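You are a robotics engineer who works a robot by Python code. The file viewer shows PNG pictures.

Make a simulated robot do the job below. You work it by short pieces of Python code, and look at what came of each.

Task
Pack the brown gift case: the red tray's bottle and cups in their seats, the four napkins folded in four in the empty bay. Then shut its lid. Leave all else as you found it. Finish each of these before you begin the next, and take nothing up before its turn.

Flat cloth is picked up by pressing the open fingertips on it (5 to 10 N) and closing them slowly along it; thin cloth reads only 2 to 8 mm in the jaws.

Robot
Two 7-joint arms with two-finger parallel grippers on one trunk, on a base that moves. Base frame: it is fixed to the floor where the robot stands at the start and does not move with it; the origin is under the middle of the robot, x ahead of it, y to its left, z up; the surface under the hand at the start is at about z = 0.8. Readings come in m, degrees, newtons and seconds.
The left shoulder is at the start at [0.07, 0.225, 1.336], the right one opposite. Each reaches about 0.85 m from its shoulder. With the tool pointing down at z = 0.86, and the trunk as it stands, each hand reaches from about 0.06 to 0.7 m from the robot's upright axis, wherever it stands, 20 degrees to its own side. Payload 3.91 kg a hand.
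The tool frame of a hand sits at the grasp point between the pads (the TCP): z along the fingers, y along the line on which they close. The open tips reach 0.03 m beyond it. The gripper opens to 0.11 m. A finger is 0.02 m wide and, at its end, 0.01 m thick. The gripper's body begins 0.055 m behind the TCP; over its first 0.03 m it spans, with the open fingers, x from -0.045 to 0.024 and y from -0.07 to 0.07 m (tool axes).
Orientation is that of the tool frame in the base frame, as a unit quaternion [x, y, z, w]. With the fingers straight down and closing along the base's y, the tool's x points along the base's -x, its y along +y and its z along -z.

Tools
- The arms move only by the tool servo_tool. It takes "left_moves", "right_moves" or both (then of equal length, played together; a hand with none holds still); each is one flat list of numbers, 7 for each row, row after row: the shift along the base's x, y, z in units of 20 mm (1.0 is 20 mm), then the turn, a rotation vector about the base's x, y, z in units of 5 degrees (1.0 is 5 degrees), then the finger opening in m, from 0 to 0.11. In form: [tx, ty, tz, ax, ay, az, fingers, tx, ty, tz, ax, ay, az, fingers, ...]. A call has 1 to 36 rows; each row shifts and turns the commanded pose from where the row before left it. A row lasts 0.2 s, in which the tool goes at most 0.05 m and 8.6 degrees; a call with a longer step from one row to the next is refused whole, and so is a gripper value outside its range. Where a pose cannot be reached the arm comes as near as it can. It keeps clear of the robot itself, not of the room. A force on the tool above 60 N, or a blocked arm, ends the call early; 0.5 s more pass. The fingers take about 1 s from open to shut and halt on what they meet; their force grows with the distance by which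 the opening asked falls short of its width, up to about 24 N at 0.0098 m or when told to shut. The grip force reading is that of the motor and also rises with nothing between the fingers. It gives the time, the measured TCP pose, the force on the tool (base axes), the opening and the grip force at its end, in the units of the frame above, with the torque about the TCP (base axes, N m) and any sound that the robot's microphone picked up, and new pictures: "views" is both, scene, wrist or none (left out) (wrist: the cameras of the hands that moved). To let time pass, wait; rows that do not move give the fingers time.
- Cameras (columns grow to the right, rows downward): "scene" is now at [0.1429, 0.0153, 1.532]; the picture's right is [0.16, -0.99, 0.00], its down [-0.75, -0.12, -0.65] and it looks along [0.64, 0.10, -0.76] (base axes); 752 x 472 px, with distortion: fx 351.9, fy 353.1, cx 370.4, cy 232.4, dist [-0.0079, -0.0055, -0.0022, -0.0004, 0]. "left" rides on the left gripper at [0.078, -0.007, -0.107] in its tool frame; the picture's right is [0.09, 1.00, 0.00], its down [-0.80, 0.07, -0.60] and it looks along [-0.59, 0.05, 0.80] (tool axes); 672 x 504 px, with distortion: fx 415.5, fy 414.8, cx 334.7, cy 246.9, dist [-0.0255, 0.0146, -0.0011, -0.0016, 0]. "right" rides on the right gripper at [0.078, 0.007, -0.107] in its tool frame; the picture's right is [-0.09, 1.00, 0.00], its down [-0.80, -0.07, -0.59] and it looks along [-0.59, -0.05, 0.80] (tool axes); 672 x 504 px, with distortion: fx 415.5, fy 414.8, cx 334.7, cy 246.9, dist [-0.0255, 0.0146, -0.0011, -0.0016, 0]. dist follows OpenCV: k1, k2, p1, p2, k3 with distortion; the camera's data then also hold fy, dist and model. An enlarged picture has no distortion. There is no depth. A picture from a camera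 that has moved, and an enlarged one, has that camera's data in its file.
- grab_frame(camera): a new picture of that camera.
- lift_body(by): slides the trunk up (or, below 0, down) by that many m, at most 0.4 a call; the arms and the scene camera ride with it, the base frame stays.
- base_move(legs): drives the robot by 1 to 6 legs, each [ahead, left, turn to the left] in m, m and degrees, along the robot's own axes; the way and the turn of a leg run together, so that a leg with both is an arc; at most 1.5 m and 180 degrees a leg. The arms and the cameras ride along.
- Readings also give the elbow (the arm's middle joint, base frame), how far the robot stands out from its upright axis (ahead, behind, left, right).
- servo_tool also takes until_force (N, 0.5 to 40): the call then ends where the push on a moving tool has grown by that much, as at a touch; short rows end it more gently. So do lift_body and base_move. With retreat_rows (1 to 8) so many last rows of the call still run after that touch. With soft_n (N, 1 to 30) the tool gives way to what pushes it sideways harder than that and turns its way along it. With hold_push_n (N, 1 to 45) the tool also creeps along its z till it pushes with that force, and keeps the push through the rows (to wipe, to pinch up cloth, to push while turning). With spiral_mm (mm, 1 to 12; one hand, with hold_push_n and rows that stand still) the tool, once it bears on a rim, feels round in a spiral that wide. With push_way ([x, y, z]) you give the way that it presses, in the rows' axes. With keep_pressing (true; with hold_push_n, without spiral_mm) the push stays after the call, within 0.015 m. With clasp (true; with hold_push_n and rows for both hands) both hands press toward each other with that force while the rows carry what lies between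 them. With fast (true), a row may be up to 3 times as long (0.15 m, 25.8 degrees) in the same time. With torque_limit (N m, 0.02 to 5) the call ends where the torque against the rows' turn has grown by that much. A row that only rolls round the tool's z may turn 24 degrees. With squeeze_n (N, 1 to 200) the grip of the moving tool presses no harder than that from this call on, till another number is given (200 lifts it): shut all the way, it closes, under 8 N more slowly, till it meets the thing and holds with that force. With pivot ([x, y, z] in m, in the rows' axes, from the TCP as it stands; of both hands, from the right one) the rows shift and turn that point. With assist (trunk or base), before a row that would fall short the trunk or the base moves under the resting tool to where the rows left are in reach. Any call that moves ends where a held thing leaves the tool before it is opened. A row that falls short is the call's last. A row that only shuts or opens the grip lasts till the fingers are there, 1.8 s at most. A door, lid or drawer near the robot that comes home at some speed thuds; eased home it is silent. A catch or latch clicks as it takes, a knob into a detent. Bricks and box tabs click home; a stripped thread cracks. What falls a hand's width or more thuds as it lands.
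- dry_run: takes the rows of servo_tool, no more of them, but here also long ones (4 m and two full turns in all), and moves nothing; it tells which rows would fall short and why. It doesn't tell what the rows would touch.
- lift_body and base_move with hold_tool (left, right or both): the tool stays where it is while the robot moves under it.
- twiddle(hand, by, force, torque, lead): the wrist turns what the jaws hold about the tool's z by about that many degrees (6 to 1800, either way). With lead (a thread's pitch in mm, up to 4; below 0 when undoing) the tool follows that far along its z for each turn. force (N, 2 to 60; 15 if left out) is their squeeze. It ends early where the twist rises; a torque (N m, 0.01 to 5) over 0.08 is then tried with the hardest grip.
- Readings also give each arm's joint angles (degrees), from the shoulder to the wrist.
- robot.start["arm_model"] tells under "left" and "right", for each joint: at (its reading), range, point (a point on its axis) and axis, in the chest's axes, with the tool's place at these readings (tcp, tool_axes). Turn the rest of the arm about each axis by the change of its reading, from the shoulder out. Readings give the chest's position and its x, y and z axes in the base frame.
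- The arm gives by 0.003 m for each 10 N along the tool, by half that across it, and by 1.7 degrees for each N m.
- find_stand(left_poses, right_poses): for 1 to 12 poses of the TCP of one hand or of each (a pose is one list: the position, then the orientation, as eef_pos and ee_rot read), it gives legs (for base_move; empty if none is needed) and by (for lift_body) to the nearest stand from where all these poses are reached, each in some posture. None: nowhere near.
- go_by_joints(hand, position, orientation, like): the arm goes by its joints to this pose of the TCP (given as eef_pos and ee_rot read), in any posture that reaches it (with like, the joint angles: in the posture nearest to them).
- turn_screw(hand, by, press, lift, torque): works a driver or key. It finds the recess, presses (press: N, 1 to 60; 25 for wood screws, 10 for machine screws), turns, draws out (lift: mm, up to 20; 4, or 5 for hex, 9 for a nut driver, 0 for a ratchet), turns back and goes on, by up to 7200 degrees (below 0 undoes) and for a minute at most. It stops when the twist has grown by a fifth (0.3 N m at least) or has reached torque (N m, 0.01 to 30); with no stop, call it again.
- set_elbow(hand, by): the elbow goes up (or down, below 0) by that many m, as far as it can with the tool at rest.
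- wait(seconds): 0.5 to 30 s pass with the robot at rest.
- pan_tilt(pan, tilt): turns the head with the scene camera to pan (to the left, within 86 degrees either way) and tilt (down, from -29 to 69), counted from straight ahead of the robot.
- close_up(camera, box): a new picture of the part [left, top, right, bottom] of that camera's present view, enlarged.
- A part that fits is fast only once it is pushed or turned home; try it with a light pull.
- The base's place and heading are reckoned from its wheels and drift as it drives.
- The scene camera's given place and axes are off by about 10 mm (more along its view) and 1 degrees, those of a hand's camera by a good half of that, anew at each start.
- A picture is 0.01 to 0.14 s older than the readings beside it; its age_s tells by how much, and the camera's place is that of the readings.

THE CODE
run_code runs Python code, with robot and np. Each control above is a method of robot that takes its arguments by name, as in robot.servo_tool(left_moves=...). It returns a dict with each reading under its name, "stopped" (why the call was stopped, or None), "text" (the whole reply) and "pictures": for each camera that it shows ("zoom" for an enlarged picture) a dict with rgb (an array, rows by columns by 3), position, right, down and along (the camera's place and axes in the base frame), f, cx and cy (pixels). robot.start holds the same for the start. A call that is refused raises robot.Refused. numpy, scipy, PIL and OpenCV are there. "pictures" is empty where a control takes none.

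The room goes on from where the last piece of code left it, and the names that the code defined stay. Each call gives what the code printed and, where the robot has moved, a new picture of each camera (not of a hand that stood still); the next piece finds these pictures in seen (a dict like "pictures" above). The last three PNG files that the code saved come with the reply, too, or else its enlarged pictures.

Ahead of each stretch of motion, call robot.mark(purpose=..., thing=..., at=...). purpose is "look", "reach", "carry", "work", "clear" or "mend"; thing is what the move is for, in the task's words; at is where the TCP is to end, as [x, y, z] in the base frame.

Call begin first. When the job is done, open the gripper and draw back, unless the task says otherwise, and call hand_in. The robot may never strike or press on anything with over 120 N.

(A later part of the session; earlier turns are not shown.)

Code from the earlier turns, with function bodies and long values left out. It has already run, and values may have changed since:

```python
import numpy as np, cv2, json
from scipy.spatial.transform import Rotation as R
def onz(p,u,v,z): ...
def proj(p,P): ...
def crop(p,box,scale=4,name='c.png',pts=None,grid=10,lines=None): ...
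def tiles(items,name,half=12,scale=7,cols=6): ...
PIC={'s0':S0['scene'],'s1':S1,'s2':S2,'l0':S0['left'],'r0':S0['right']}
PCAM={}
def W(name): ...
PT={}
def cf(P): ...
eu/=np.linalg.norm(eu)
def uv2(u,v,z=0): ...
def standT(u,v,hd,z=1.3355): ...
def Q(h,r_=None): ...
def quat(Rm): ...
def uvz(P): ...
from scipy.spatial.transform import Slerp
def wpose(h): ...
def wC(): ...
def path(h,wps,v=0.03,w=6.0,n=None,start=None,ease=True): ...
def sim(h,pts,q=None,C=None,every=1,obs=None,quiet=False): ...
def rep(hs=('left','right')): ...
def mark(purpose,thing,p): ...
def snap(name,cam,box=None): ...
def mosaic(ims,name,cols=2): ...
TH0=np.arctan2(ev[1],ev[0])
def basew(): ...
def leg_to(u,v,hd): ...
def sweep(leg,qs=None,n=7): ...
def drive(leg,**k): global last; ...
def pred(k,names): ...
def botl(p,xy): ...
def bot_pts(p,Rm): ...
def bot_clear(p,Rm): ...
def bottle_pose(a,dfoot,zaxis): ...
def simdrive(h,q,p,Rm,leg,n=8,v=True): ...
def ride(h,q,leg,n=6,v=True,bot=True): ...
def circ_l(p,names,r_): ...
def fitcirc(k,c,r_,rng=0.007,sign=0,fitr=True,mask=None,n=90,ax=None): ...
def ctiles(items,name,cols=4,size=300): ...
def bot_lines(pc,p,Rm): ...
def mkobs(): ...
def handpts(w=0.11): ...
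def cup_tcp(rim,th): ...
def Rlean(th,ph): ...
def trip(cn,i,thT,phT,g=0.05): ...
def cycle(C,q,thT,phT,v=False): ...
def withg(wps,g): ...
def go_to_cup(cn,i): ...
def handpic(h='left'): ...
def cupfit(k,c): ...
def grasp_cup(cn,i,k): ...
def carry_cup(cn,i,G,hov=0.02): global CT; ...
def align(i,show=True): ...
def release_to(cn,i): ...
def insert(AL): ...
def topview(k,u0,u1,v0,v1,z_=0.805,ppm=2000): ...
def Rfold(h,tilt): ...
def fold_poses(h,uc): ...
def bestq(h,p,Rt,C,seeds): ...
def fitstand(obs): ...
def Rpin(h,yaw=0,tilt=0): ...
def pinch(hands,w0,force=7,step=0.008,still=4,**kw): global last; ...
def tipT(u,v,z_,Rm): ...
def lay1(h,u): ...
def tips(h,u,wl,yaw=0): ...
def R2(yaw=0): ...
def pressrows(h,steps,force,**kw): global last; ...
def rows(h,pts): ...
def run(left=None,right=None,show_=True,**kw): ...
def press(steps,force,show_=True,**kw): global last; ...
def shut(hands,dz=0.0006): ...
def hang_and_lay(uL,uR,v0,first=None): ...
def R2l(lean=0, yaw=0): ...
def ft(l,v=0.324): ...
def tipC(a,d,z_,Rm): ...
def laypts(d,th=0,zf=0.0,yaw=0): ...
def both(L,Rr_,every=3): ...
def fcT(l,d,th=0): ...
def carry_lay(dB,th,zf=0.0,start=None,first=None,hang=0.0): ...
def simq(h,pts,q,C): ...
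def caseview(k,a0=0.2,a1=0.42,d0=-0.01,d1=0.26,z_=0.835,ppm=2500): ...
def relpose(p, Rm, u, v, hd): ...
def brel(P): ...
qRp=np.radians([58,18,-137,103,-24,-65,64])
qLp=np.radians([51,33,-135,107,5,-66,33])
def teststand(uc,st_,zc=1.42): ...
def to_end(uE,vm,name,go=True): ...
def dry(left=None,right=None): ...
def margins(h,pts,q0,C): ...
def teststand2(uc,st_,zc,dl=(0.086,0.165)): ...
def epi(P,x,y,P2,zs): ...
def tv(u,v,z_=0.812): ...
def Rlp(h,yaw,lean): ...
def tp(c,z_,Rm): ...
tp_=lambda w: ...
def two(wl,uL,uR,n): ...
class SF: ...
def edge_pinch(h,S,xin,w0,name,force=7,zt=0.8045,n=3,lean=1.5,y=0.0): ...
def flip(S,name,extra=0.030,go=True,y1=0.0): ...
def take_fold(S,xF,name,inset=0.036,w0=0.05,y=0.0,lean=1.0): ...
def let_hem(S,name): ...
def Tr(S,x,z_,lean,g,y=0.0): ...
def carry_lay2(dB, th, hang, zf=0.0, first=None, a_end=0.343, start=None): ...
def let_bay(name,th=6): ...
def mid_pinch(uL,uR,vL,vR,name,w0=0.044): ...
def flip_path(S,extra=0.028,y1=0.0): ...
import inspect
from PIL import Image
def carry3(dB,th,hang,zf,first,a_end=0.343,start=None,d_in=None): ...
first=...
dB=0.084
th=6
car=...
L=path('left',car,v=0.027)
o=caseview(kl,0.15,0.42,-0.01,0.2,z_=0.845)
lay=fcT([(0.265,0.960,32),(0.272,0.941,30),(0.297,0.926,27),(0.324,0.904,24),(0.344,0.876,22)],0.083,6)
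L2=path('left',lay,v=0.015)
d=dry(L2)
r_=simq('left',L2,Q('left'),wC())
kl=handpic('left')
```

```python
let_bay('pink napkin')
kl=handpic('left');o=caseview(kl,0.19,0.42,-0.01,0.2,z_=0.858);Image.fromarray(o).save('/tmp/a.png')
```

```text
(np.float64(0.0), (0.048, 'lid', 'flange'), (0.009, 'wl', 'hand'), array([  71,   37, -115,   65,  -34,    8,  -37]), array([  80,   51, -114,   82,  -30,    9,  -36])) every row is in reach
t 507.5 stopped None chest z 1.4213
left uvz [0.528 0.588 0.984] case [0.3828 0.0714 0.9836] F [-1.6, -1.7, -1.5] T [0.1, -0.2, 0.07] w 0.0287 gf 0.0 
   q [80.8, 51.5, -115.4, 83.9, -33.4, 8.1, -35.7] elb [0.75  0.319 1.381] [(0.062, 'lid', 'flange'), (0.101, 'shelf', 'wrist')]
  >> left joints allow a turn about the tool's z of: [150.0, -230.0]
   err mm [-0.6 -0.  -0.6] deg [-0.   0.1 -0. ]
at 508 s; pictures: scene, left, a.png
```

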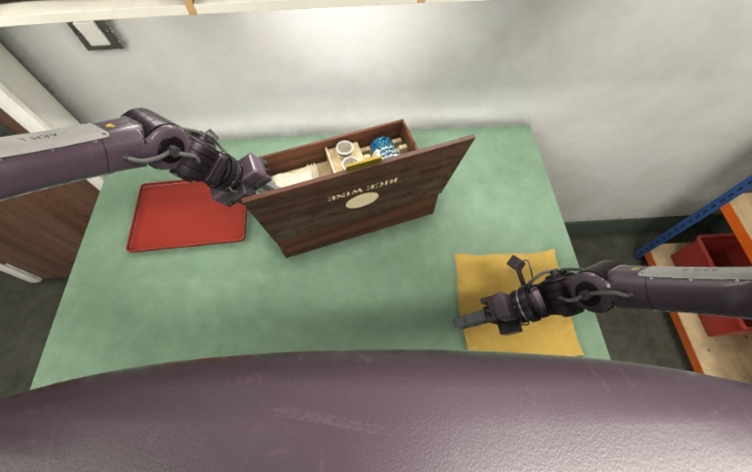

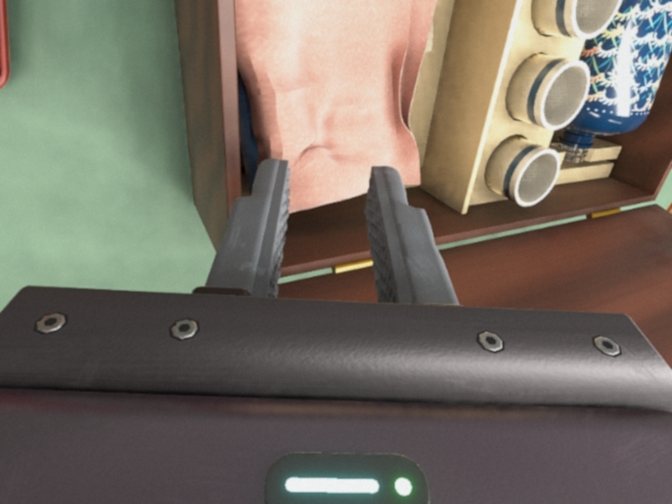

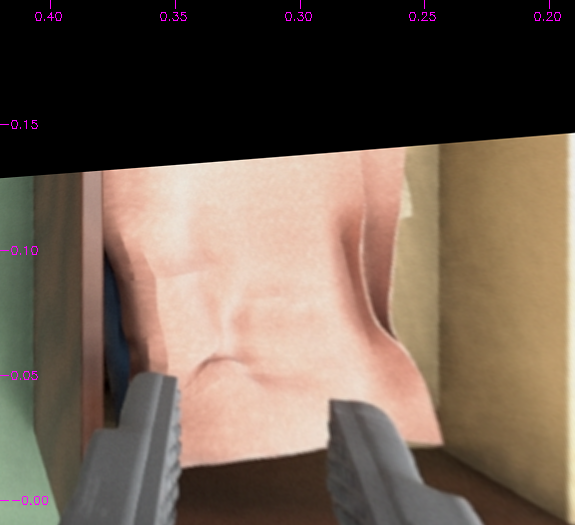

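```python
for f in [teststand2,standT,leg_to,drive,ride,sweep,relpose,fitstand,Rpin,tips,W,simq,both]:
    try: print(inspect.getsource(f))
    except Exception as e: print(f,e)
print({k:uvz(v) for k,v in PT.items()})
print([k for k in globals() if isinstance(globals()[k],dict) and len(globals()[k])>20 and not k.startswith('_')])
snap('s508','scene');snap('zy','scene',[430,225,630,375])
Image.fromarray(topview('zy',-0.22,0.16,0.22,0.56,ppm=2400)).save('/tmp/a.png')
```

```text
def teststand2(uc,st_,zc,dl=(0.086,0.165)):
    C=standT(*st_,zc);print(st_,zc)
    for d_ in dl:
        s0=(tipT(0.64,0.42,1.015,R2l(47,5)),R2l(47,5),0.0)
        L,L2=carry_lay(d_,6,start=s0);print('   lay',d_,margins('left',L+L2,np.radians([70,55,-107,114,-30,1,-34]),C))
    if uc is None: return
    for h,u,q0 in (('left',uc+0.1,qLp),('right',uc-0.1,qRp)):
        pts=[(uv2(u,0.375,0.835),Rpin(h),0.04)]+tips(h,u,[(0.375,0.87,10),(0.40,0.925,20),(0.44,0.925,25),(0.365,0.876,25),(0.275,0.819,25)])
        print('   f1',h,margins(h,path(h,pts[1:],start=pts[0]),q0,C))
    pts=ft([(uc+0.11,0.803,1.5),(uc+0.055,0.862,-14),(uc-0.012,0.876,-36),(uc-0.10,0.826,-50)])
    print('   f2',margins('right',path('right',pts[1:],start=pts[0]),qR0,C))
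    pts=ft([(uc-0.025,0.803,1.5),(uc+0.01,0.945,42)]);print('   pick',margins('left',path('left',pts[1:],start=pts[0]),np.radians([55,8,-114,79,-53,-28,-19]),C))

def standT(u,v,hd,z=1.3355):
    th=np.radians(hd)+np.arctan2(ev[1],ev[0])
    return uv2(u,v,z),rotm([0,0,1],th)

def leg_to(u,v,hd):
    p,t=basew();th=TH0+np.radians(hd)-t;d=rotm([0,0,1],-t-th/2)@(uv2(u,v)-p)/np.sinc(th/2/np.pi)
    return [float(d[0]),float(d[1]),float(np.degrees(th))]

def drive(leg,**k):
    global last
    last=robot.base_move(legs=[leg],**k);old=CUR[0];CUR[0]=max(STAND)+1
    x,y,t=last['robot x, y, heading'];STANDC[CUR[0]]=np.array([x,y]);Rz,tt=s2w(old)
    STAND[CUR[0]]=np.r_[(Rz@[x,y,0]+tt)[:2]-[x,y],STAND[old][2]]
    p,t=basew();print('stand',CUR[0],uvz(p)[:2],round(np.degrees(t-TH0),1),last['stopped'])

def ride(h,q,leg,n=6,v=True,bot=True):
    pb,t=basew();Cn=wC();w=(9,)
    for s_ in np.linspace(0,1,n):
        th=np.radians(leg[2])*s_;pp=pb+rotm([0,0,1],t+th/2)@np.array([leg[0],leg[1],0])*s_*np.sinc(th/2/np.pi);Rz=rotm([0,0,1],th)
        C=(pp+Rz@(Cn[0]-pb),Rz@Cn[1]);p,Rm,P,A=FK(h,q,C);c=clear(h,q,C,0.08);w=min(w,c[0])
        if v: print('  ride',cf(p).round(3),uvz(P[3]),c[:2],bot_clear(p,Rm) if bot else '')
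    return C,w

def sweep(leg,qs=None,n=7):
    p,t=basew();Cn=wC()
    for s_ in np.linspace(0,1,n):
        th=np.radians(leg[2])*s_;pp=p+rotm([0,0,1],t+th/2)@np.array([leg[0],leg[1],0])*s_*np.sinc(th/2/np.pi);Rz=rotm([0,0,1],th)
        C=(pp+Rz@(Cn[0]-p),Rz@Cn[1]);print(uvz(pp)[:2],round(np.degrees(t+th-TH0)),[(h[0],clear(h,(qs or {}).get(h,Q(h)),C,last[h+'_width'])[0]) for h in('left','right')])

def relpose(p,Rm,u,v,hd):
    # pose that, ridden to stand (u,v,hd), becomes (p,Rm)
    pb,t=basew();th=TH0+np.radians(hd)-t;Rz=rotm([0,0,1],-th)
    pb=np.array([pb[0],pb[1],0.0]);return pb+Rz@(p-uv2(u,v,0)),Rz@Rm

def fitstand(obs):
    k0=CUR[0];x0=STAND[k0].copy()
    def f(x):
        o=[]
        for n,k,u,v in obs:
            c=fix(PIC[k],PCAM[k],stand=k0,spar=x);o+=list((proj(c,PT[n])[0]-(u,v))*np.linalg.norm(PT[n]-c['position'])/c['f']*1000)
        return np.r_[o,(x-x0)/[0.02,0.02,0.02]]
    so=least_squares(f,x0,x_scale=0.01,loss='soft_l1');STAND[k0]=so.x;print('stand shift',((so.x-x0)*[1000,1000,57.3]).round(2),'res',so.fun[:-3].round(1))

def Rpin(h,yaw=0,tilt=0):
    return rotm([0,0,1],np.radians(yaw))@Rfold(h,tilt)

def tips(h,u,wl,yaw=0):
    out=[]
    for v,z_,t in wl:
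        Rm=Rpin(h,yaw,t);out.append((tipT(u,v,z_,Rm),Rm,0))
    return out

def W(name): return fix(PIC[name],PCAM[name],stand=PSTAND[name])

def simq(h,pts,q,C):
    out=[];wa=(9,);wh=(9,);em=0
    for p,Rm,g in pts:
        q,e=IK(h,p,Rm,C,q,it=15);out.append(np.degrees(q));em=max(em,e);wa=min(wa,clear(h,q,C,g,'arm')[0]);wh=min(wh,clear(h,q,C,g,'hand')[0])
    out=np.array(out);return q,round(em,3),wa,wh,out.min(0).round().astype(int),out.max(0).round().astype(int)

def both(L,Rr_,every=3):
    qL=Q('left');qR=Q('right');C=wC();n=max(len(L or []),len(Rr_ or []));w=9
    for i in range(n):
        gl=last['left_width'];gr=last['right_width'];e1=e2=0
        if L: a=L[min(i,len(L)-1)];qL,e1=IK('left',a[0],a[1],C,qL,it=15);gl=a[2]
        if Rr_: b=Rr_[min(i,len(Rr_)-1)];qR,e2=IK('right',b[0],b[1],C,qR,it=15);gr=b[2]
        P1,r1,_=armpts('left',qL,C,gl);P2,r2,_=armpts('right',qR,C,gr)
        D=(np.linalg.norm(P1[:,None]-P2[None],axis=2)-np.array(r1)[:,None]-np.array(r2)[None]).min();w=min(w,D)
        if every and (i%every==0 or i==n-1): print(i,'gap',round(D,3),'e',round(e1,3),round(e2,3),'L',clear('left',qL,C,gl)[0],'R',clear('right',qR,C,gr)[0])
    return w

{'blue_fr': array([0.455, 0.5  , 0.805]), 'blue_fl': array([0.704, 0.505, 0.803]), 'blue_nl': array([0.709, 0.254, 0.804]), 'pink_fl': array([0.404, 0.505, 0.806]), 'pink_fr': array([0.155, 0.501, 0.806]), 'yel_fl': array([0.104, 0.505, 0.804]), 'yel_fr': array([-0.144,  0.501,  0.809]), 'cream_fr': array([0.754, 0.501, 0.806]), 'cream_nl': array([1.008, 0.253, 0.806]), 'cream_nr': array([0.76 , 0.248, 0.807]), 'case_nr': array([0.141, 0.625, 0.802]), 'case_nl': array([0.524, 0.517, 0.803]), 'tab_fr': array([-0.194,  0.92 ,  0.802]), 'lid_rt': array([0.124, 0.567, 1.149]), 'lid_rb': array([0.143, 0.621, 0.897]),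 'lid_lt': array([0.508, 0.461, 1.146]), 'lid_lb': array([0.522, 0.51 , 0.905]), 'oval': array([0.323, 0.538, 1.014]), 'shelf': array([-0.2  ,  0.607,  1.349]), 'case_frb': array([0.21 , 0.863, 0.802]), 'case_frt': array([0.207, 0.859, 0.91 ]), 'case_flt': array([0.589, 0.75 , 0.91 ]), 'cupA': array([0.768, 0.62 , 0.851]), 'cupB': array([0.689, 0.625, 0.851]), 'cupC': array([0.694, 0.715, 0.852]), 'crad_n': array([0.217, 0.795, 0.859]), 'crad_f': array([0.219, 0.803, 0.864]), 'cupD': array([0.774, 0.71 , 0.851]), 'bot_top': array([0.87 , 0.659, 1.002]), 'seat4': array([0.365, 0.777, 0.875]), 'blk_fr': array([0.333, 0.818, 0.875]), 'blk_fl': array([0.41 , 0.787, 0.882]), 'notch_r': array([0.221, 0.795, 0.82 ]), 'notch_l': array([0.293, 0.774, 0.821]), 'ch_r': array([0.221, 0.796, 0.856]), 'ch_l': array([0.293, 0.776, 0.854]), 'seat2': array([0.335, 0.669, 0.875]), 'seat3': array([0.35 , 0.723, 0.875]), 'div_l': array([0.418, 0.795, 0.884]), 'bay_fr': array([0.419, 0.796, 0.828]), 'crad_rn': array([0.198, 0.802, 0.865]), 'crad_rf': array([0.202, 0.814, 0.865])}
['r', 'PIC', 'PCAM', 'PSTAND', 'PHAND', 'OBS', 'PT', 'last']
at 508 s; pictures: a.png
```

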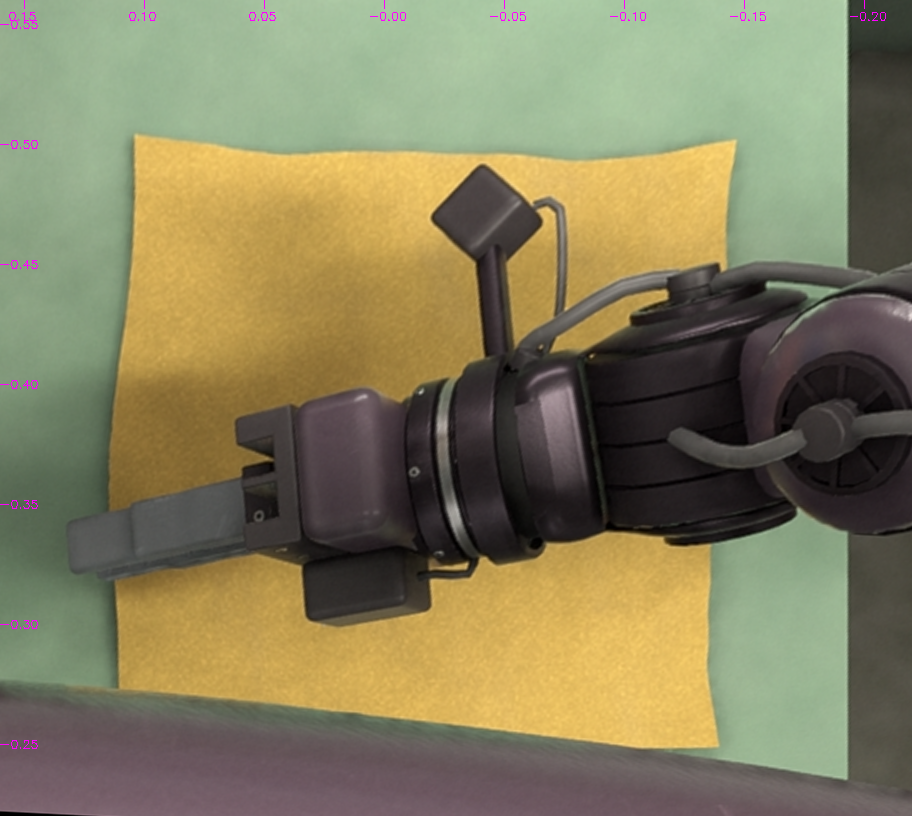

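```python
ks=[k for k in PIC if PCAM[k]=='scene'];out=[]
for k in ks:
    p=W(k);X=np.array([uv2(-0.15,0.26,z_) for z_ in (0.1,0.3,0.5,0.7)]);uv=proj(p,X);H,Wd=p['rgb'].shape[:2]
    ok=((uv[:,0]>0)&(uv[:,0]<Wd)&(uv[:,1]>0)&(uv[:,1]<H)&(((X-p['position'])@p['along'])>0.1))
    if ok.sum()>=2: out.append(k);print(k,uvz(p['position']),ok.sum(),round(p['f']))
print(len(ks))
```

```text
s1 [0.035 0.109 1.514] 4 352
s30 [0.572 0.142 1.607] 4 352
s37 [0.572 0.141 1.607] 4 352
s38 [0.573 0.14  1.608] 4 352
s39 [0.572 0.14  1.607] 4 352
s40 [0.571 0.14  1.608] 4 352
s42 [0.573 0.139 1.608] 4 352
s43 [0.572 0.14  1.608] 4 352
s44 [0.572 0.141 1.607] 4 352
s200 [0.575 0.14  1.608] 4 352
s201 [0.579 0.141 1.608] 4 352
s202 [0.868 0.088 1.607] 3 352
s203 [0.578 0.14  1.607] 4 352
s50 [0.87  0.089 1.606] 3 352
s60 [0.542 0.19  1.607] 4 352
s70 [0.313 0.152 1.607] 4 352
s484 [0.313 0.152 1.607] 4 352
s508 [0.315 0.153 1.607] 4 352
zy [0.315 0.153 1.607] 3 1095
50
at 508 s; pictures: none, as the robot has not moved
```

```python
ims=[]
for k in ['s1','s202']:
    p=W(k);X=np.array([uv2(-0.15,0.26,z_) for z_ in np.linspace(0,0.8,9)]);uv=proj(p,X)
    ims.append(crop(p,[0,0,752,472],1.2,None,pts=uv,grid=0))
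mosaic(ims,'/tmp/a.png')
for k in PIC:
    if PCAM[k]!='scene':
        p=W(k);X=np.array([uv2(-0.15,0.26,z_) for z_ in (0.1,0.3,0.5,0.7)]);uv=proj(p,X);H,Wd=p['rgb'].shape[:2]
        ok=((uv[:,0]>0)&(uv[:,0]<Wd)&(uv[:,1]>0)&(uv[:,1]<290)&(((X-p['position'])@p['along'])>0.1))
        if ok.sum()>=2: print(k,uvz(p['position']),ok.sum(),round(p['f']))
print(robot.start['text'][:100] if 'text' in robot.start else '')
print(uvz(np.zeros(3)),np.degrees(-TH0))
```

```text
cell 902 566
l12 [0.717 0.705 1.009] 2 416
l14 [0.347 0.695 1.057] 3 416
l15 [0.349 0.694 1.024] 2 416
z1 [0.313 0.389 0.983] 3 800
z2 [0.274 0.386 0.945] 2 657
l75 [0.681 0.403 1.045] 4 416
l77 [0.498 0.673 1.105] 3 416
l78 [0.569 0.653 0.998] 2 416
l79 [0.599 0.635 1.076] 2 416
l96 [1.023 0.4   1.057] 4 416
l102 [1.162 0.294 1.002] 2 416
l125 [0.934 0.379 0.935] 2 416
l126 [0.971 0.376 0.972] 4 416
l127 [1.028 0.393 1.06 ] 3 416
l129 [0.531 0.749 1.072] 2 416
l131 [0.621 0.715 1.075] 2 416
l132 [0.453 0.29  1.011] 2 416
l140 [0.456 0.318 0.969] 2 416
l149 [0.648 0.362 1.022] 2 416
l153 [0.293 0.385 0.948] 3 416
l154 [0.275 0.387 0.943] 3 416
l155 [0.274 0.387 0.944] 3 416
l156 [0.274 0.387 0.944] 3 416
l158 [0.274 0.386 0.945] 3 416
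l160 [0.313 0.389 0.983] 4 416
l162 [0.362 0.388 1.017] 4 416
l164 [0.53  0.661 1.097] 3 416
l165 [0.569 0.652 1.011] 2 416
l166 [0.599 0.633 1.087] 3 416
time: 0.0
left_eef_pos: [0.507, 0.347, 1.269]
left_ee_rot: [0.001, 1.0, -0.001, 0.0]
left_wrist_forc
[0. 0. 0.] 22.46117570444105
at 508 s; pictures: a.png
```

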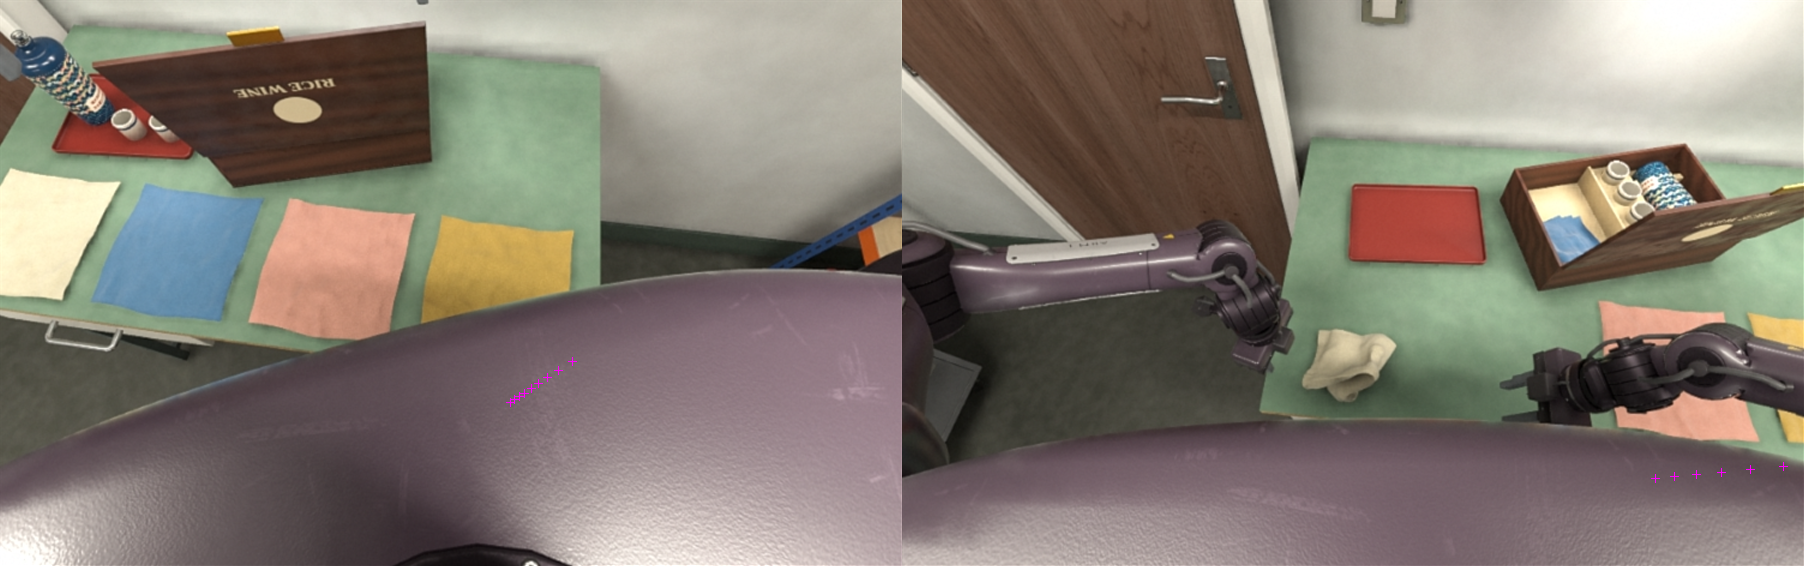

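```python
for st_ in [(0.04,0.01,-3),(0.04,0.01,-8),(0.06,0.02,-8),(0.02,0.0,-3)]:
    teststand2(-0.013,st_,1.42,dl=())
teststand2(0.285,(0.314,0.033,-3),1.42,dl=(0.168,))
```

```text
(0.04, 0.01, -3) 1.42
   f1 left ('e0.000', (0.121, 'lid'), 'j5:15', 'q4>80')
   f1 right ('e0.000', (0.128, 'table'), 'j3:1', 'q4>87')
   f2 ('e0.000', (0.098, 'table'), 'j5:20', 'q4>66')
   pick ('e0.000', (0.134, 'table'), 'j2:25', 'q4>72')
(0.04, 0.01, -8) 1.42
   f1 left ('e0.000', (0.121, 'lid'), 'j5:15', 'q4>84')
   f1 right ('e0.000', (0.128, 'table'), 'j3:3', 'q4>82')
   f2 ('e0.000', (0.098, 'table'), 'j2:20', 'q4>62')
   pick ('e0.000', (0.123, 'tab'), 'j2:30', 'q4>76')
(0.06, 0.02, -8) 1.42
   f1 left ('e0.000', (0.118, 'lid'), 'j5:11', 'q4>83')
   f1 right ('e0.000', (0.128, 'table'), 'j3:1', 'q4>86')
   f2 ('e0.000', (0.098, 'table'), 'j5:20', 'q4>68')
   pick ('e0.000', (0.111, 'tab'), 'j2:26', 'q4>73')
(0.02, 0.0, -3) 1.42
   f1 left ('e0.000', (0.124, 'lid'), 'j5:19', 'q4>81')
   f1 right ('e0.000', (0.128, 'table'), 'j3:5', 'q4>83')
   f2 ('e0.000', (0.098, 'table'), 'j5:20', 'q4>61')
   pick ('e0.000', (0.134, 'table'), 'j2:28', 'q4>74')
(0.314, 0.033, -3) 1.42
   lay 0.168 ('e0.000', (0.042, 'shelf'), 'j4:22', 'q4>24')
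   f1 left ('e0.000', (0.042, 'lid'), 'j3:17', 'q4>87')
   f1 right ('e0.000', (0.116, 'lid'), 'j3:2', 'q4>89')
   f2 ('e0.000', (0.09, 'table'), 'j5:20', 'q4>66')
   pick ('e0.000', (0.072, 'lid'), 'j2:29', 'q4>79')
at 508 s; pictures: none, as the robot has not moved
```

```python
ST=(0.035,0.008,-5)
uL,uR=0.089,-0.112
pL,RL=relpose(uv2(uL,0.31,0.905),Rpin('left',-1),*ST);pR,RR_=relpose(uv2(uR,0.33,0.905),Rpin('right',-1),*ST)
print(uvz(pL),uvz(pR))
pl,Rl=wpose('left');pr,Rr=wpose('right')
def sl(Ra,Rb,s): return Slerp([0,1],R.from_matrix(np.array([Ra,Rb])))(s).as_matrix()
L=path('left',[(uv2(0.635,0.585,0.99),sl(Rl,RL,0.1),0.035),(uv2(0.645,0.44,0.96),sl(Rl,RL,0.4),0.04),(uv2(0.53,0.335,0.925),sl(Rl,RL,0.8),0.044),(pL,RL,0.044)],v=0.036,w=6.5)
Rr_=path('right',[(uv2(0.115,0.33,0.905),sl(Rr,RR_,0.35),0.03),(pR,RR_,0.044)],n=len(L))
print(len(L),dry(L,Rr_));print(both(L,Rr_,3))
a=simq('left',L,Q('left'),wC());b=simq('right',Rr_,Q('right'),wC());print(a[1:],b[1:],np.degrees(a[0]).round(),np.degrees(b[0]).round(),np.degrees(qLp).round(),np.degrees(qRp).round())
leg=leg_to(*ST);print(leg);sweep(leg,{'left':a[0],'right':b[0]})
```

```text
[0.379 0.332 0.905] [0.178 0.359 0.905]
19 every row is in reach
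0 gap 0.346 e 0.0 0.0 L (0.04, 'wl', 'hand') R (0.035, 'table', 'hand')
3 gap 0.346 e 0.0 0.0 L (0.082, 'wl', 'hand') R (0.055, 'table', 'hand')
6 gap 0.346 e 0.0 0.0 L (0.101, 'lid', 'hand') R (0.064, 'table', 'hand')
9 gap 0.346 e 0.0 0.0 L (0.089, 'lid', 'hand') R (0.064, 'table', 'hand')
12 gap 0.334 e 0.0 0.0 L (0.091, 'table', 'hand') R (0.066, 'table', 'hand')
15 gap 0.214 e 0.0 0.0 L (0.065, 'lid', 'wrist') R (0.068, 'table', 'hand')
18 gap 0.109 e 0.0 0.0 L (0.068, 'lid', 'fore') R (0.071, 'table', 'hand')
0.10866615726451101
(np.float64(0.0), (0.065, 'lid', 'wrist'), (0.04, 'wl', 'hand'), array([  60,   28, -121,   78,  -62,  -35,  -38]), array([  83,   78, -109,  118,  -34,   15,   75])) (np.float64(0.0), (0.114, 'lid', 'wrist'), (0.035, 'table', 'hand'), array([  52,   36, -117,   88,  -65,  -33,  -68]), array([ 54,  67, -96, 111, -13,  29,  54])) [  60.   28. -109.  102.  -62.  -32.   75.] [ 54.  36. -96. 100. -65. -33.  54.] [  51.   33. -135.  107.    5.  -66.   33.] [  58.   18. -137.  103.  -24.  -65.   64.]
[-0.004128972411554889, -0.28083352136580836, -1.8845994161232396]
[0.315 0.032] -3 [('l', (0.068, 'lid', 'fore')), ('r', (0.071, 'table', 'hand'))]
[0.268 0.029] -3 [('l', (0.071, 'table', 'hand')), ('r', (0.071, 'table', 'hand'))]
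[0.221 0.025] -4 [('l', (0.071, 'table', 'hand')), ('r', (0.071, 'table', 'hand'))]
[0.175 0.021] -4 [('l', (0.071, 'table', 'hand')), ('r', (0.071, 'table', 'hand'))]
[0.128 0.017] -4 [('l', (0.071, 'table', 'hand')), ('r', (0.071, 'table', 'hand'))]
[0.082 0.013] -5 [('l', (0.071, 'table', 'hand')), ('r', (0.071, 'table', 'hand'))]
[0.035 0.008] -5 [('l', (0.071, 'table', 'hand')), ('r', (0.071, 'table', 'hand'))]
at 508 s; pictures: scene
```

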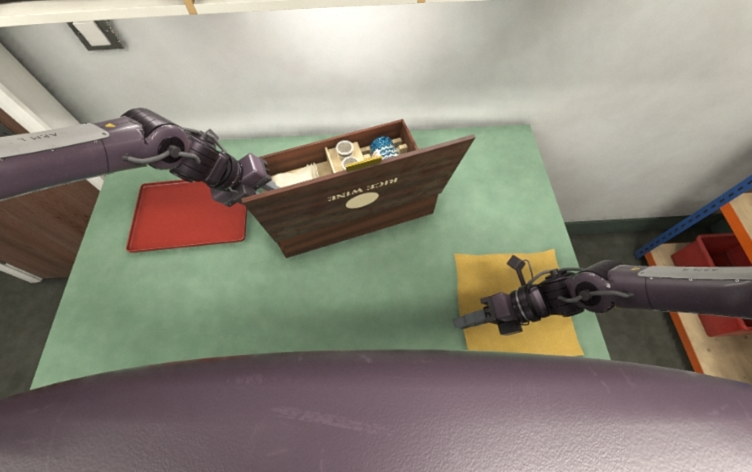

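```python
mark('reach','yellow napkin',uv2(uL,0.31,0.905))
run(L,Rr_)
leg=leg_to(*ST);sweep(leg,n=3)
drive(leg);rep()
snap('s80','scene');p=W('s80')
names=['case_nl','case_nr','case_flt','case_frt','tab_fr','yel_fl','yel_fr']
it=[]
for n in names:
    u_,v_=proj(p,PT[n])[0];print(n,round(u_,1),round(v_,1));it.append((n,p,u_,v_))
tiles(it,'/tmp/a.png',cols=7,scale=9)
```

```text
t 512.7 stopped None chest z 1.4213
left uvz [0.379 0.332 0.905] case [ 0.3087 -0.2154  0.9049] F [-0.1, 0.0, -0.6] T [-0.02, -0.07, 0.12] w 0.043 gf 0.0 
   q [60.4, 27.7, -108.9, 103.2, -62.8, -33.1, 75.8] elb [0.647 0.352 1.28 ] [(0.072, 'lid', 'fore'), (0.091, 'tab', 'wrist')]
right uvz [0.177 0.358 0.905] case [ 0.107  -0.2446  0.9047] F [-0.1, 0.2, 0.4] T [-0.05, -0.04, -0.03] w 0.0448 gf 0.1 
   q [53.8, 36.6, -96.9, 100.5, -65.3, -33.4, 54.7] elb [-0.085  0.282  1.27 ] [(0.117, 'lid', 'wrist'), (0.134, 'tab', 'wrist')]
  >> left joints allow a turn about the tool's z of: [270.0, -120.0]
  >> right joints allow a turn about the tool's z of: [130.0, -250.0]
   err mm [-0.1  0.6 -0.1] deg [ 0.2 -0.3  0. ]
   err mm [-1.  -1.1 -0.3] deg [-0.1  0.2 -0.1]
[0.315 0.032] -3 [('l', (0.072, 'lid', 'fore')), ('r', (0.072, 'table', 'hand'))]
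[0.175 0.021] -4 [('l', (0.072, 'table', 'hand')), ('r', (0.072, 'table', 'hand'))]
[0.035 0.008] -5 [('l', (0.072, 'table', 'hand')), ('r', (0.072, 'table', 'hand'))]
stand 8 [0.042 0.009] -4.4 None
t 514.9 stopped None chest z 1.4213
left uvz [0.1   0.312 0.905] case [ 0.0455 -0.3098  0.9047] F [-0.5, 0.4, -1.3] T [-0.12, -0.01, -0.01] w 0.043 gf 0.0 
   q [60.4, 27.8, -108.9, 103.2, -62.8, -33.1, 75.8] elb [0.366 0.339 1.28 ] [(0.139, 'tab', 'fore'), (0.15, 'lid', 'upper')]
right uvz [-0.102  0.333  0.906] case [-0.1549 -0.3446  0.9059] F [0.2, -0.7, 1.5] T [-0.04, 0.05, -0.15] w 0.0448 gf 0.1 
   q [53.8, 36.5, -96.8, 100.6, -65.5, -33.4, 54.8] elb [-0.365  0.248  1.27 ] [(0.202, 'table', 'flange'), (0.261, 'shelf', 'wrist')]
case_nl 171.9 259.7
case_nr 323.8 212.2
case_flt 141.5 160.5
case_frt 292.8 118.8
tab_fr 431.3 122.0
yel_fl 339.0 251.5
yel_fr 437.8 244.9
at 515 s; pictures: scene, right, left, a.png
```

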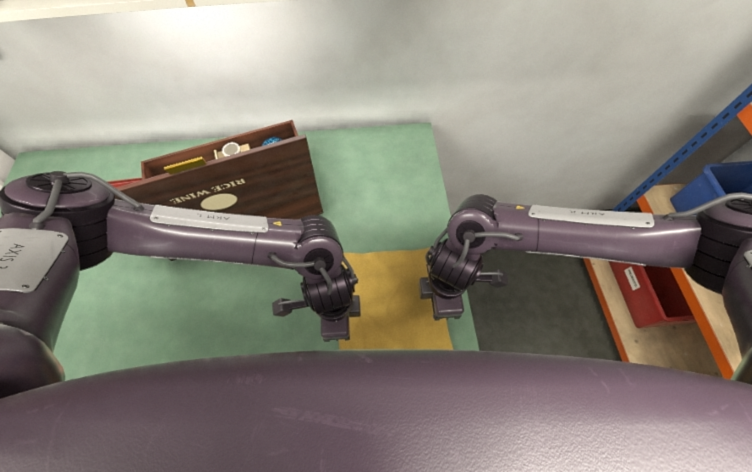

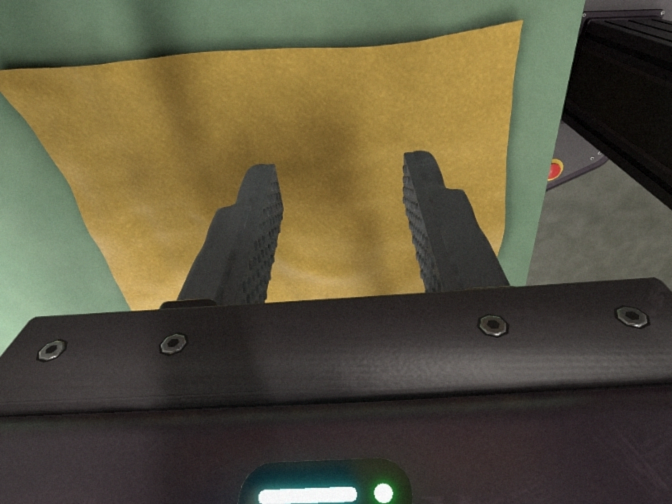

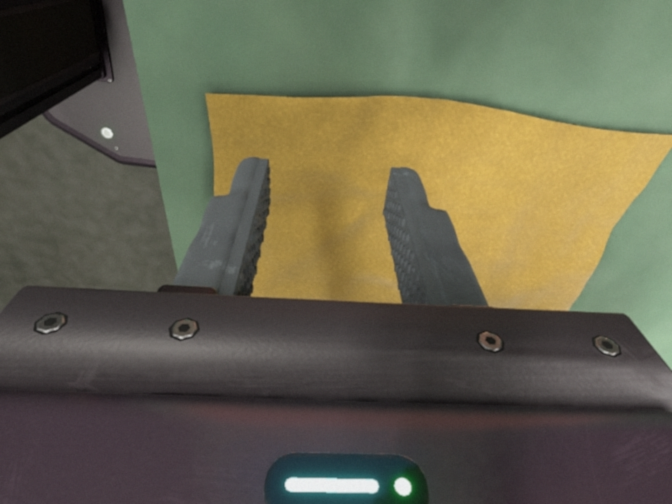

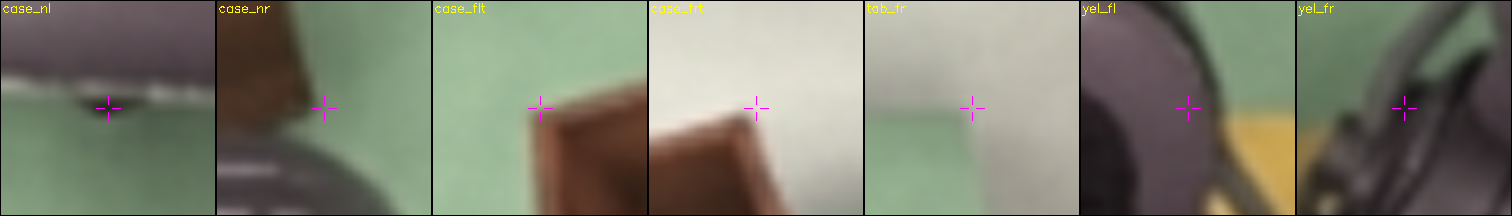

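```python
fitstand([('case_nl','s80',171.5,260.6),('case_nr','s80',322.9,213.3),('case_flt','s80',140.4,161.4),('case_frt','s80',292.0,119.3),('tab_fr','s80',430.7,122.9)])
kl=handpic('left');kr=handpic('right');rep()
mosaic([topview(kl,-0.03,0.15,0.21,0.53,ppm=2400),topview(kr,-0.2,-0.0,0.21,0.53,ppm=2400)],'/tmp/a.png')
print('L near',uvz(onz(W(kl),206,94,0.806)),'L far',uvz(onz(W(kl),672,134,0.806)))
print('R near',uvz(onz(W(kr),522,20,0.806)),'R far',uvz(onz(W(kr),0,70,0.806)))
```

```text
stand shift [ 1.62 -3.22  0.02] res [-2.   0.3  0.4 -0.6  0.2 -0.1  0.1  0.8  0.3 -0.7]
t 514.9 stopped None chest z 1.4213
left uvz [0.098 0.315 0.905] case [ 0.0426 -0.3078  0.9047] F [-0.5, 0.4, -1.3] T [-0.12, -0.01, -0.01] w 0.043 gf 0.0 
   q [60.4, 27.8, -108.9, 103.2, -62.8, -33.1, 75.8] elb [0.364 0.342 1.28 ] [(0.137, 'tab', 'fore'), (0.149, 'lid', 'upper')]
right uvz [-0.104  0.336  0.906] case [-0.1578 -0.3426  0.9059] F [0.2, -0.7, 1.5] T [-0.04, 0.05, -0.15] w 0.0448 gf 0.1 
   q [53.8, 36.5, -96.8, 100.6, -65.5, -33.4, 54.8] elb [-0.367  0.251  1.27 ] [(0.202, 'table', 'flange'), (0.258, 'shelf', 'wrist')]
cell 480 768
L near [0.109 0.254 0.806] L far [0.105 0.499 0.806]
R near [-0.139  0.25   0.806] R far [-0.144  0.496  0.806]
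at 515 s; pictures: a.png
```

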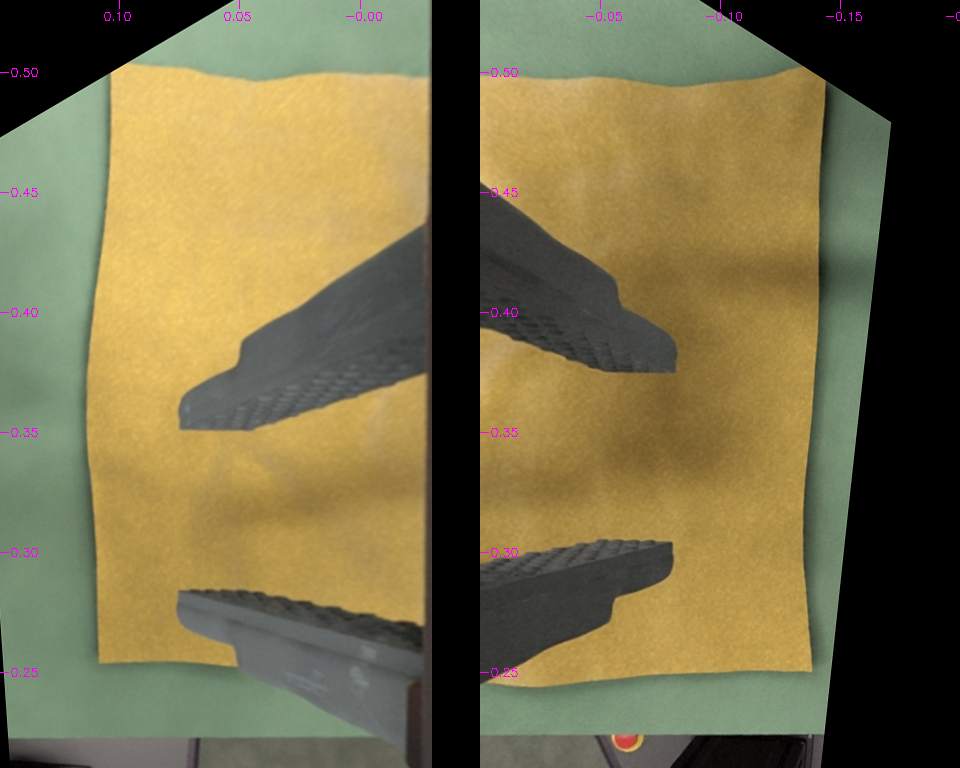

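```python
uL,uR,vL,vR=0.088,-0.114,0.377,0.374
mid_pinch(uL,uR,vL,vR,'yellow napkin')
```

```text
every row is in reach (np.float64(0.0), (0.113, 'tab', 'fore'), (0.0, 'table', 'hand'), array([  57,   20, -110,   79,  -62,  -31,   60]), array([  61,   27, -108,  101,  -53,  -24,   74])) (np.float64(0.0), (0.129, 'table', 'flange'), (0.0, 'table', 'hand'), array([ 51,  30, -99,  80, -65, -32,  41]), array([ 54,  36, -97,  98, -54, -28,  53]))
t 517.4 stopped None chest z 1.4213
left uvz [0.085 0.376 0.835] case [ 0.0132 -0.2521  0.8346] F [0.0, -0.6, 0.0] T [0.01, -0.05, 0.0] w 0.043 gf 0.1 
   q [56.4, 20.5, -109.4, 80.1, -53.2, -26.0, 60.0] elb [0.327 0.34  1.257] [(0.118, 'tab', 'fore'), (0.121, 'lid', 'fore')]
right uvz [-0.117  0.374  0.834] case [-0.1802 -0.309   0.8343] F [-0.4, 0.3, -0.3] T [-0.05, 0.01, -0.01] w 0.0448 gf 0.1 
   q [50.1, 30.6, -98.6, 81.7, -53.7, -29.1, 40.4] elb [-0.341  0.255  1.247] [(0.13, 'table', 'flange'), (0.28, 'lid', 'wrist')]
  >> left joints allow a turn about the tool's z of: [260.0, -270.0]
  >> right joints allow a turn about the tool's z of: [290.0, -240.0]
   err mm [-1.9 -2.7  0.1] deg [ 0.2 -0.1 -0.2]
   err mm [-1.2 -2.5 -0.2] deg [ 0.1 -0.2  0.2]
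t 520.7 stopped None chest z 1.4213
left uvz [0.084 0.377 0.832] case [ 0.0126 -0.2517  0.8318] F [-1.5, 0.5, 9.2] T [0.0, -0.18, 0.01] w 0.015 gf 2.7 
   q [56.0, 20.2, -109.3, 79.2, -52.6, -25.7, 59.2] elb [0.326 0.339 1.255] [(0.119, 'tab', 'fore'), (0.122, 'lid', 'fore')]
right uvz [-0.115  0.374  0.831] case [-0.1787 -0.3085  0.8311] F [-0.4, 0.6, 6.5] T [-0.15, 0.01, 0.04] w 0.015 gf 2.5 
   q [49.8, 29.8, -98.4, 80.4, -53.7, -28.7, 40.0] elb [-0.338  0.256  1.245] [(0.127, 'table', 'flange'), (0.278, 'lid', 'wrist')]
  >> left_mean force: [-0.76, 0.36, 7.15]
  >> right_mean force: [-0.74, -0.01, 7.1]
  >> left joints allow a turn about the tool's z of: [250.0, -270.0]
  >> right joints allow a turn about the tool's z of: [280.0, -240.0]
cell 360 744
at 521 s; pictures: scene, right, left, a.png
```

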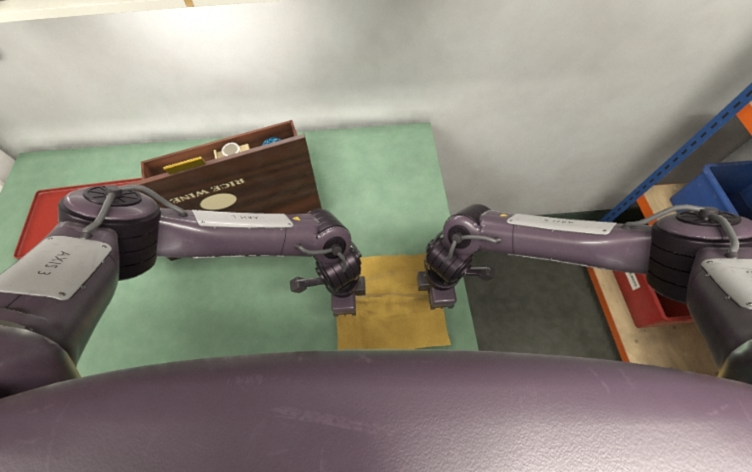

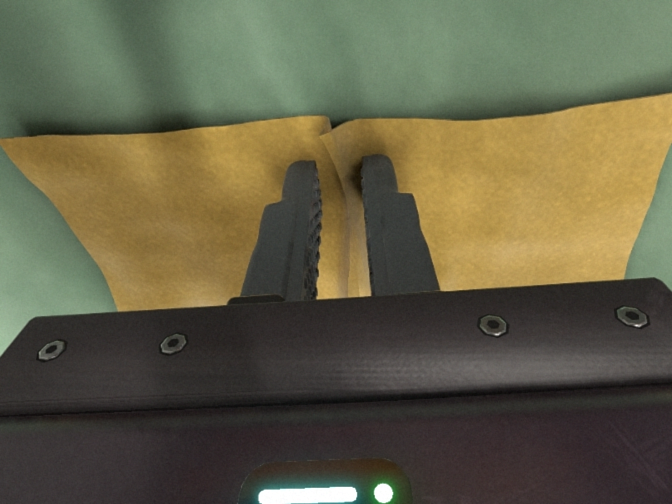

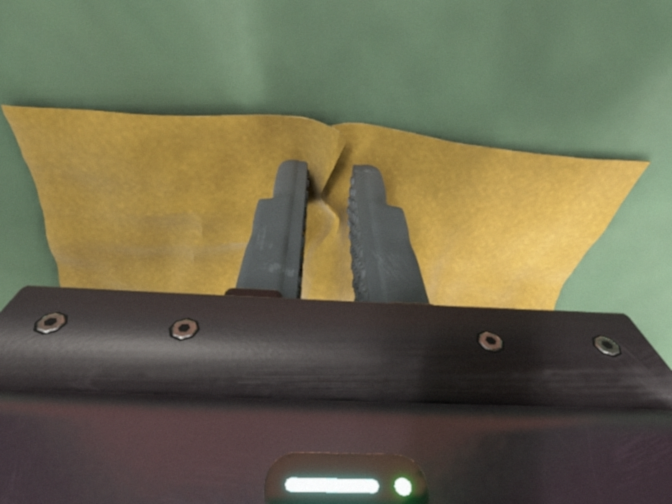

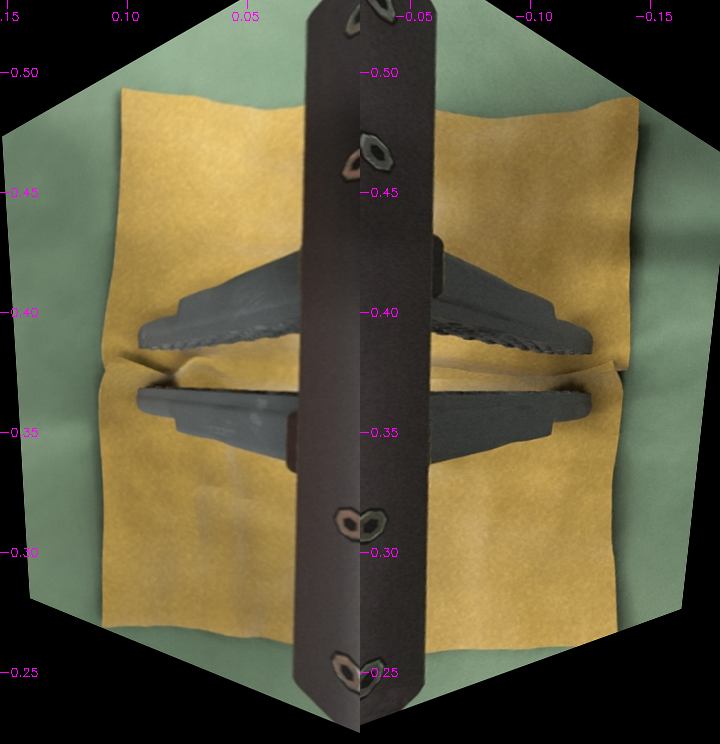

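```python
shut(['left','right'])
```

```text
t 521.6 stopped None chest z 1.4212
left uvz [0.085 0.377 0.832] case [ 0.0132 -0.2519  0.8321] F [-0.2, -1.4, 0.6] T [-0.09, -0.08, 0.01] w 0.0021 gf 24.2 
   q [56.0, 20.5, -109.2, 79.6, -52.6, -25.8, 59.5] elb [0.327 0.339 1.255] [(0.118, 'tab', 'fore'), (0.121, 'lid', 'fore')]
right uvz [-0.116  0.374  0.831] case [-0.1791 -0.3089  0.8313] F [-1.2, 0.5, 1.6] T [-0.1, 0.05, -0.02] w 0.0021 gf 24.4 
   q [49.8, 30.0, -98.3, 80.6, -53.9, -28.7, 40.1] elb [-0.339  0.255  1.245] [(0.127, 'table', 'flange'), (0.279, 'lid', 'wrist')]
  >> left joints allow a turn about the tool's z of: [260.0, -270.0]
  >> right joints allow a turn about the tool's z of: [290.0, -240.0]
   err mm [-0.1  0.6 -0.3] deg [0.1 0.1 0.3]
   err mm [-0.5 -0.3 -0.4] deg [0.  0.2 0. ]
at 522 s; pictures: scene, right, left
```

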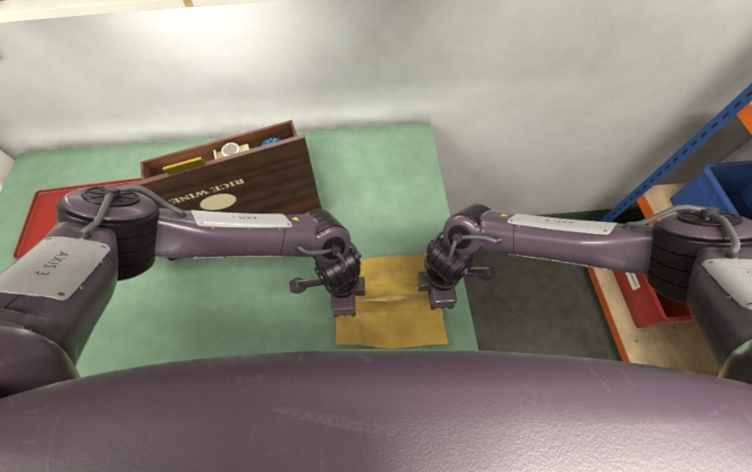

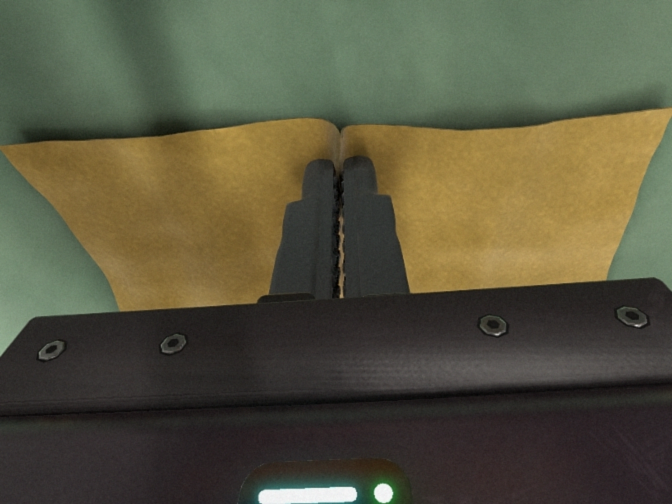

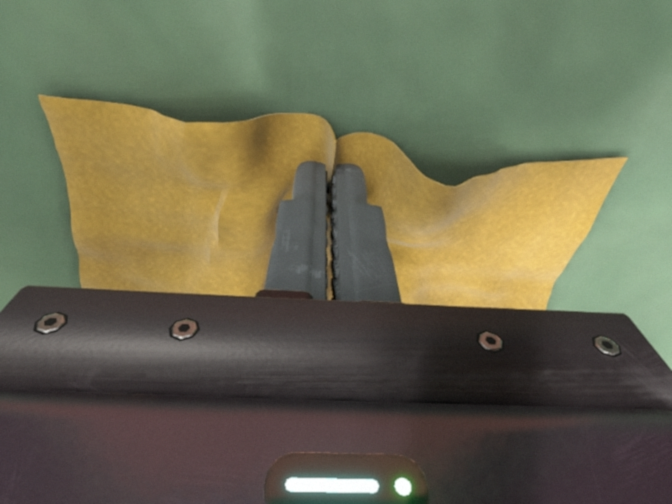

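```python
uL,uR=0.086,-0.116;v0=0.376
pl,Rl=wpose('left');pr,Rr=wpose('right')
up=[(v0,0.87,10),(0.5*(v0+0.42),0.925,20),(0.44,0.925,25)]
def mk(h,u,p):
    w=tips(h,u,up);w[0]=(w[0][0]+0.4*((p-w[0][0])@eu)*eu,w[0][1],0);return path(h,w,n=15)
L,Rp=mk('left',uL,pl),mk('right',uR,pr)
w1,w2=sim('left',L[2:],quiet=True)[1],sim('right',Rp[2:],quiet=True)[1];d=dry(L,Rp);print(w1,w2,d)
assert min(w1[0],w2[0])>0.01 and d.startswith('every')
mark('work','yellow napkin',tips('left',uL,[(0.275,0.819,25)])[0][0])
run(L,Rp)
snap('zy','scene',[300,220,500,350]);Image.fromarray(W('zy')['rgb']).save('/tmp/a.png')
```

```text
(0.025, 'table', 'hand') (0.024, 'table', 'hand') every row is in reach
t 525.3 stopped None chest z 1.4215
left uvz [0.086 0.427 0.952] case [ 0.0003 -0.2026  0.9521] F [-2.1, -2.1, -1.9] T [0.06, -0.46, 0.07] w 0.0021 gf 24.7 
   q [65.9, 28.7, -108.0, 104.2, -57.0, -51.9, 71.5] elb [0.366 0.353 1.305] [(0.136, 'tab', 'fore'), (0.149, 'lid', 'fore')]
right uvz [-0.116  0.428  0.952] case [-0.1942 -0.2571  0.952 ] F [-0.7, -0.6, -0.6] T [0.08, -0.08, 0.04] w 0.0018 gf 24.2 
   q [57.3, 43.8, -98.5, 107.7, -42.3, -49.9, 38.7] elb [-0.398  0.238  1.295] [(0.234, 'table', 'flange'), (0.253, 'shelf', 'wrist')]
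  >> left joints allow a turn about the tool's z of: [270.0, -290.0]
  >> right joints allow a turn about the tool's z of: [290.0, -250.0]
   err mm [ 0.1 -0.3 -0.1] deg [ 0.1 -0.  -0.2]
   err mm [ 0.1 -0.3 -0.2] deg [ 0.2 -0.3  0. ]
at 526 s; pictures: scene, right, left, a.png
```

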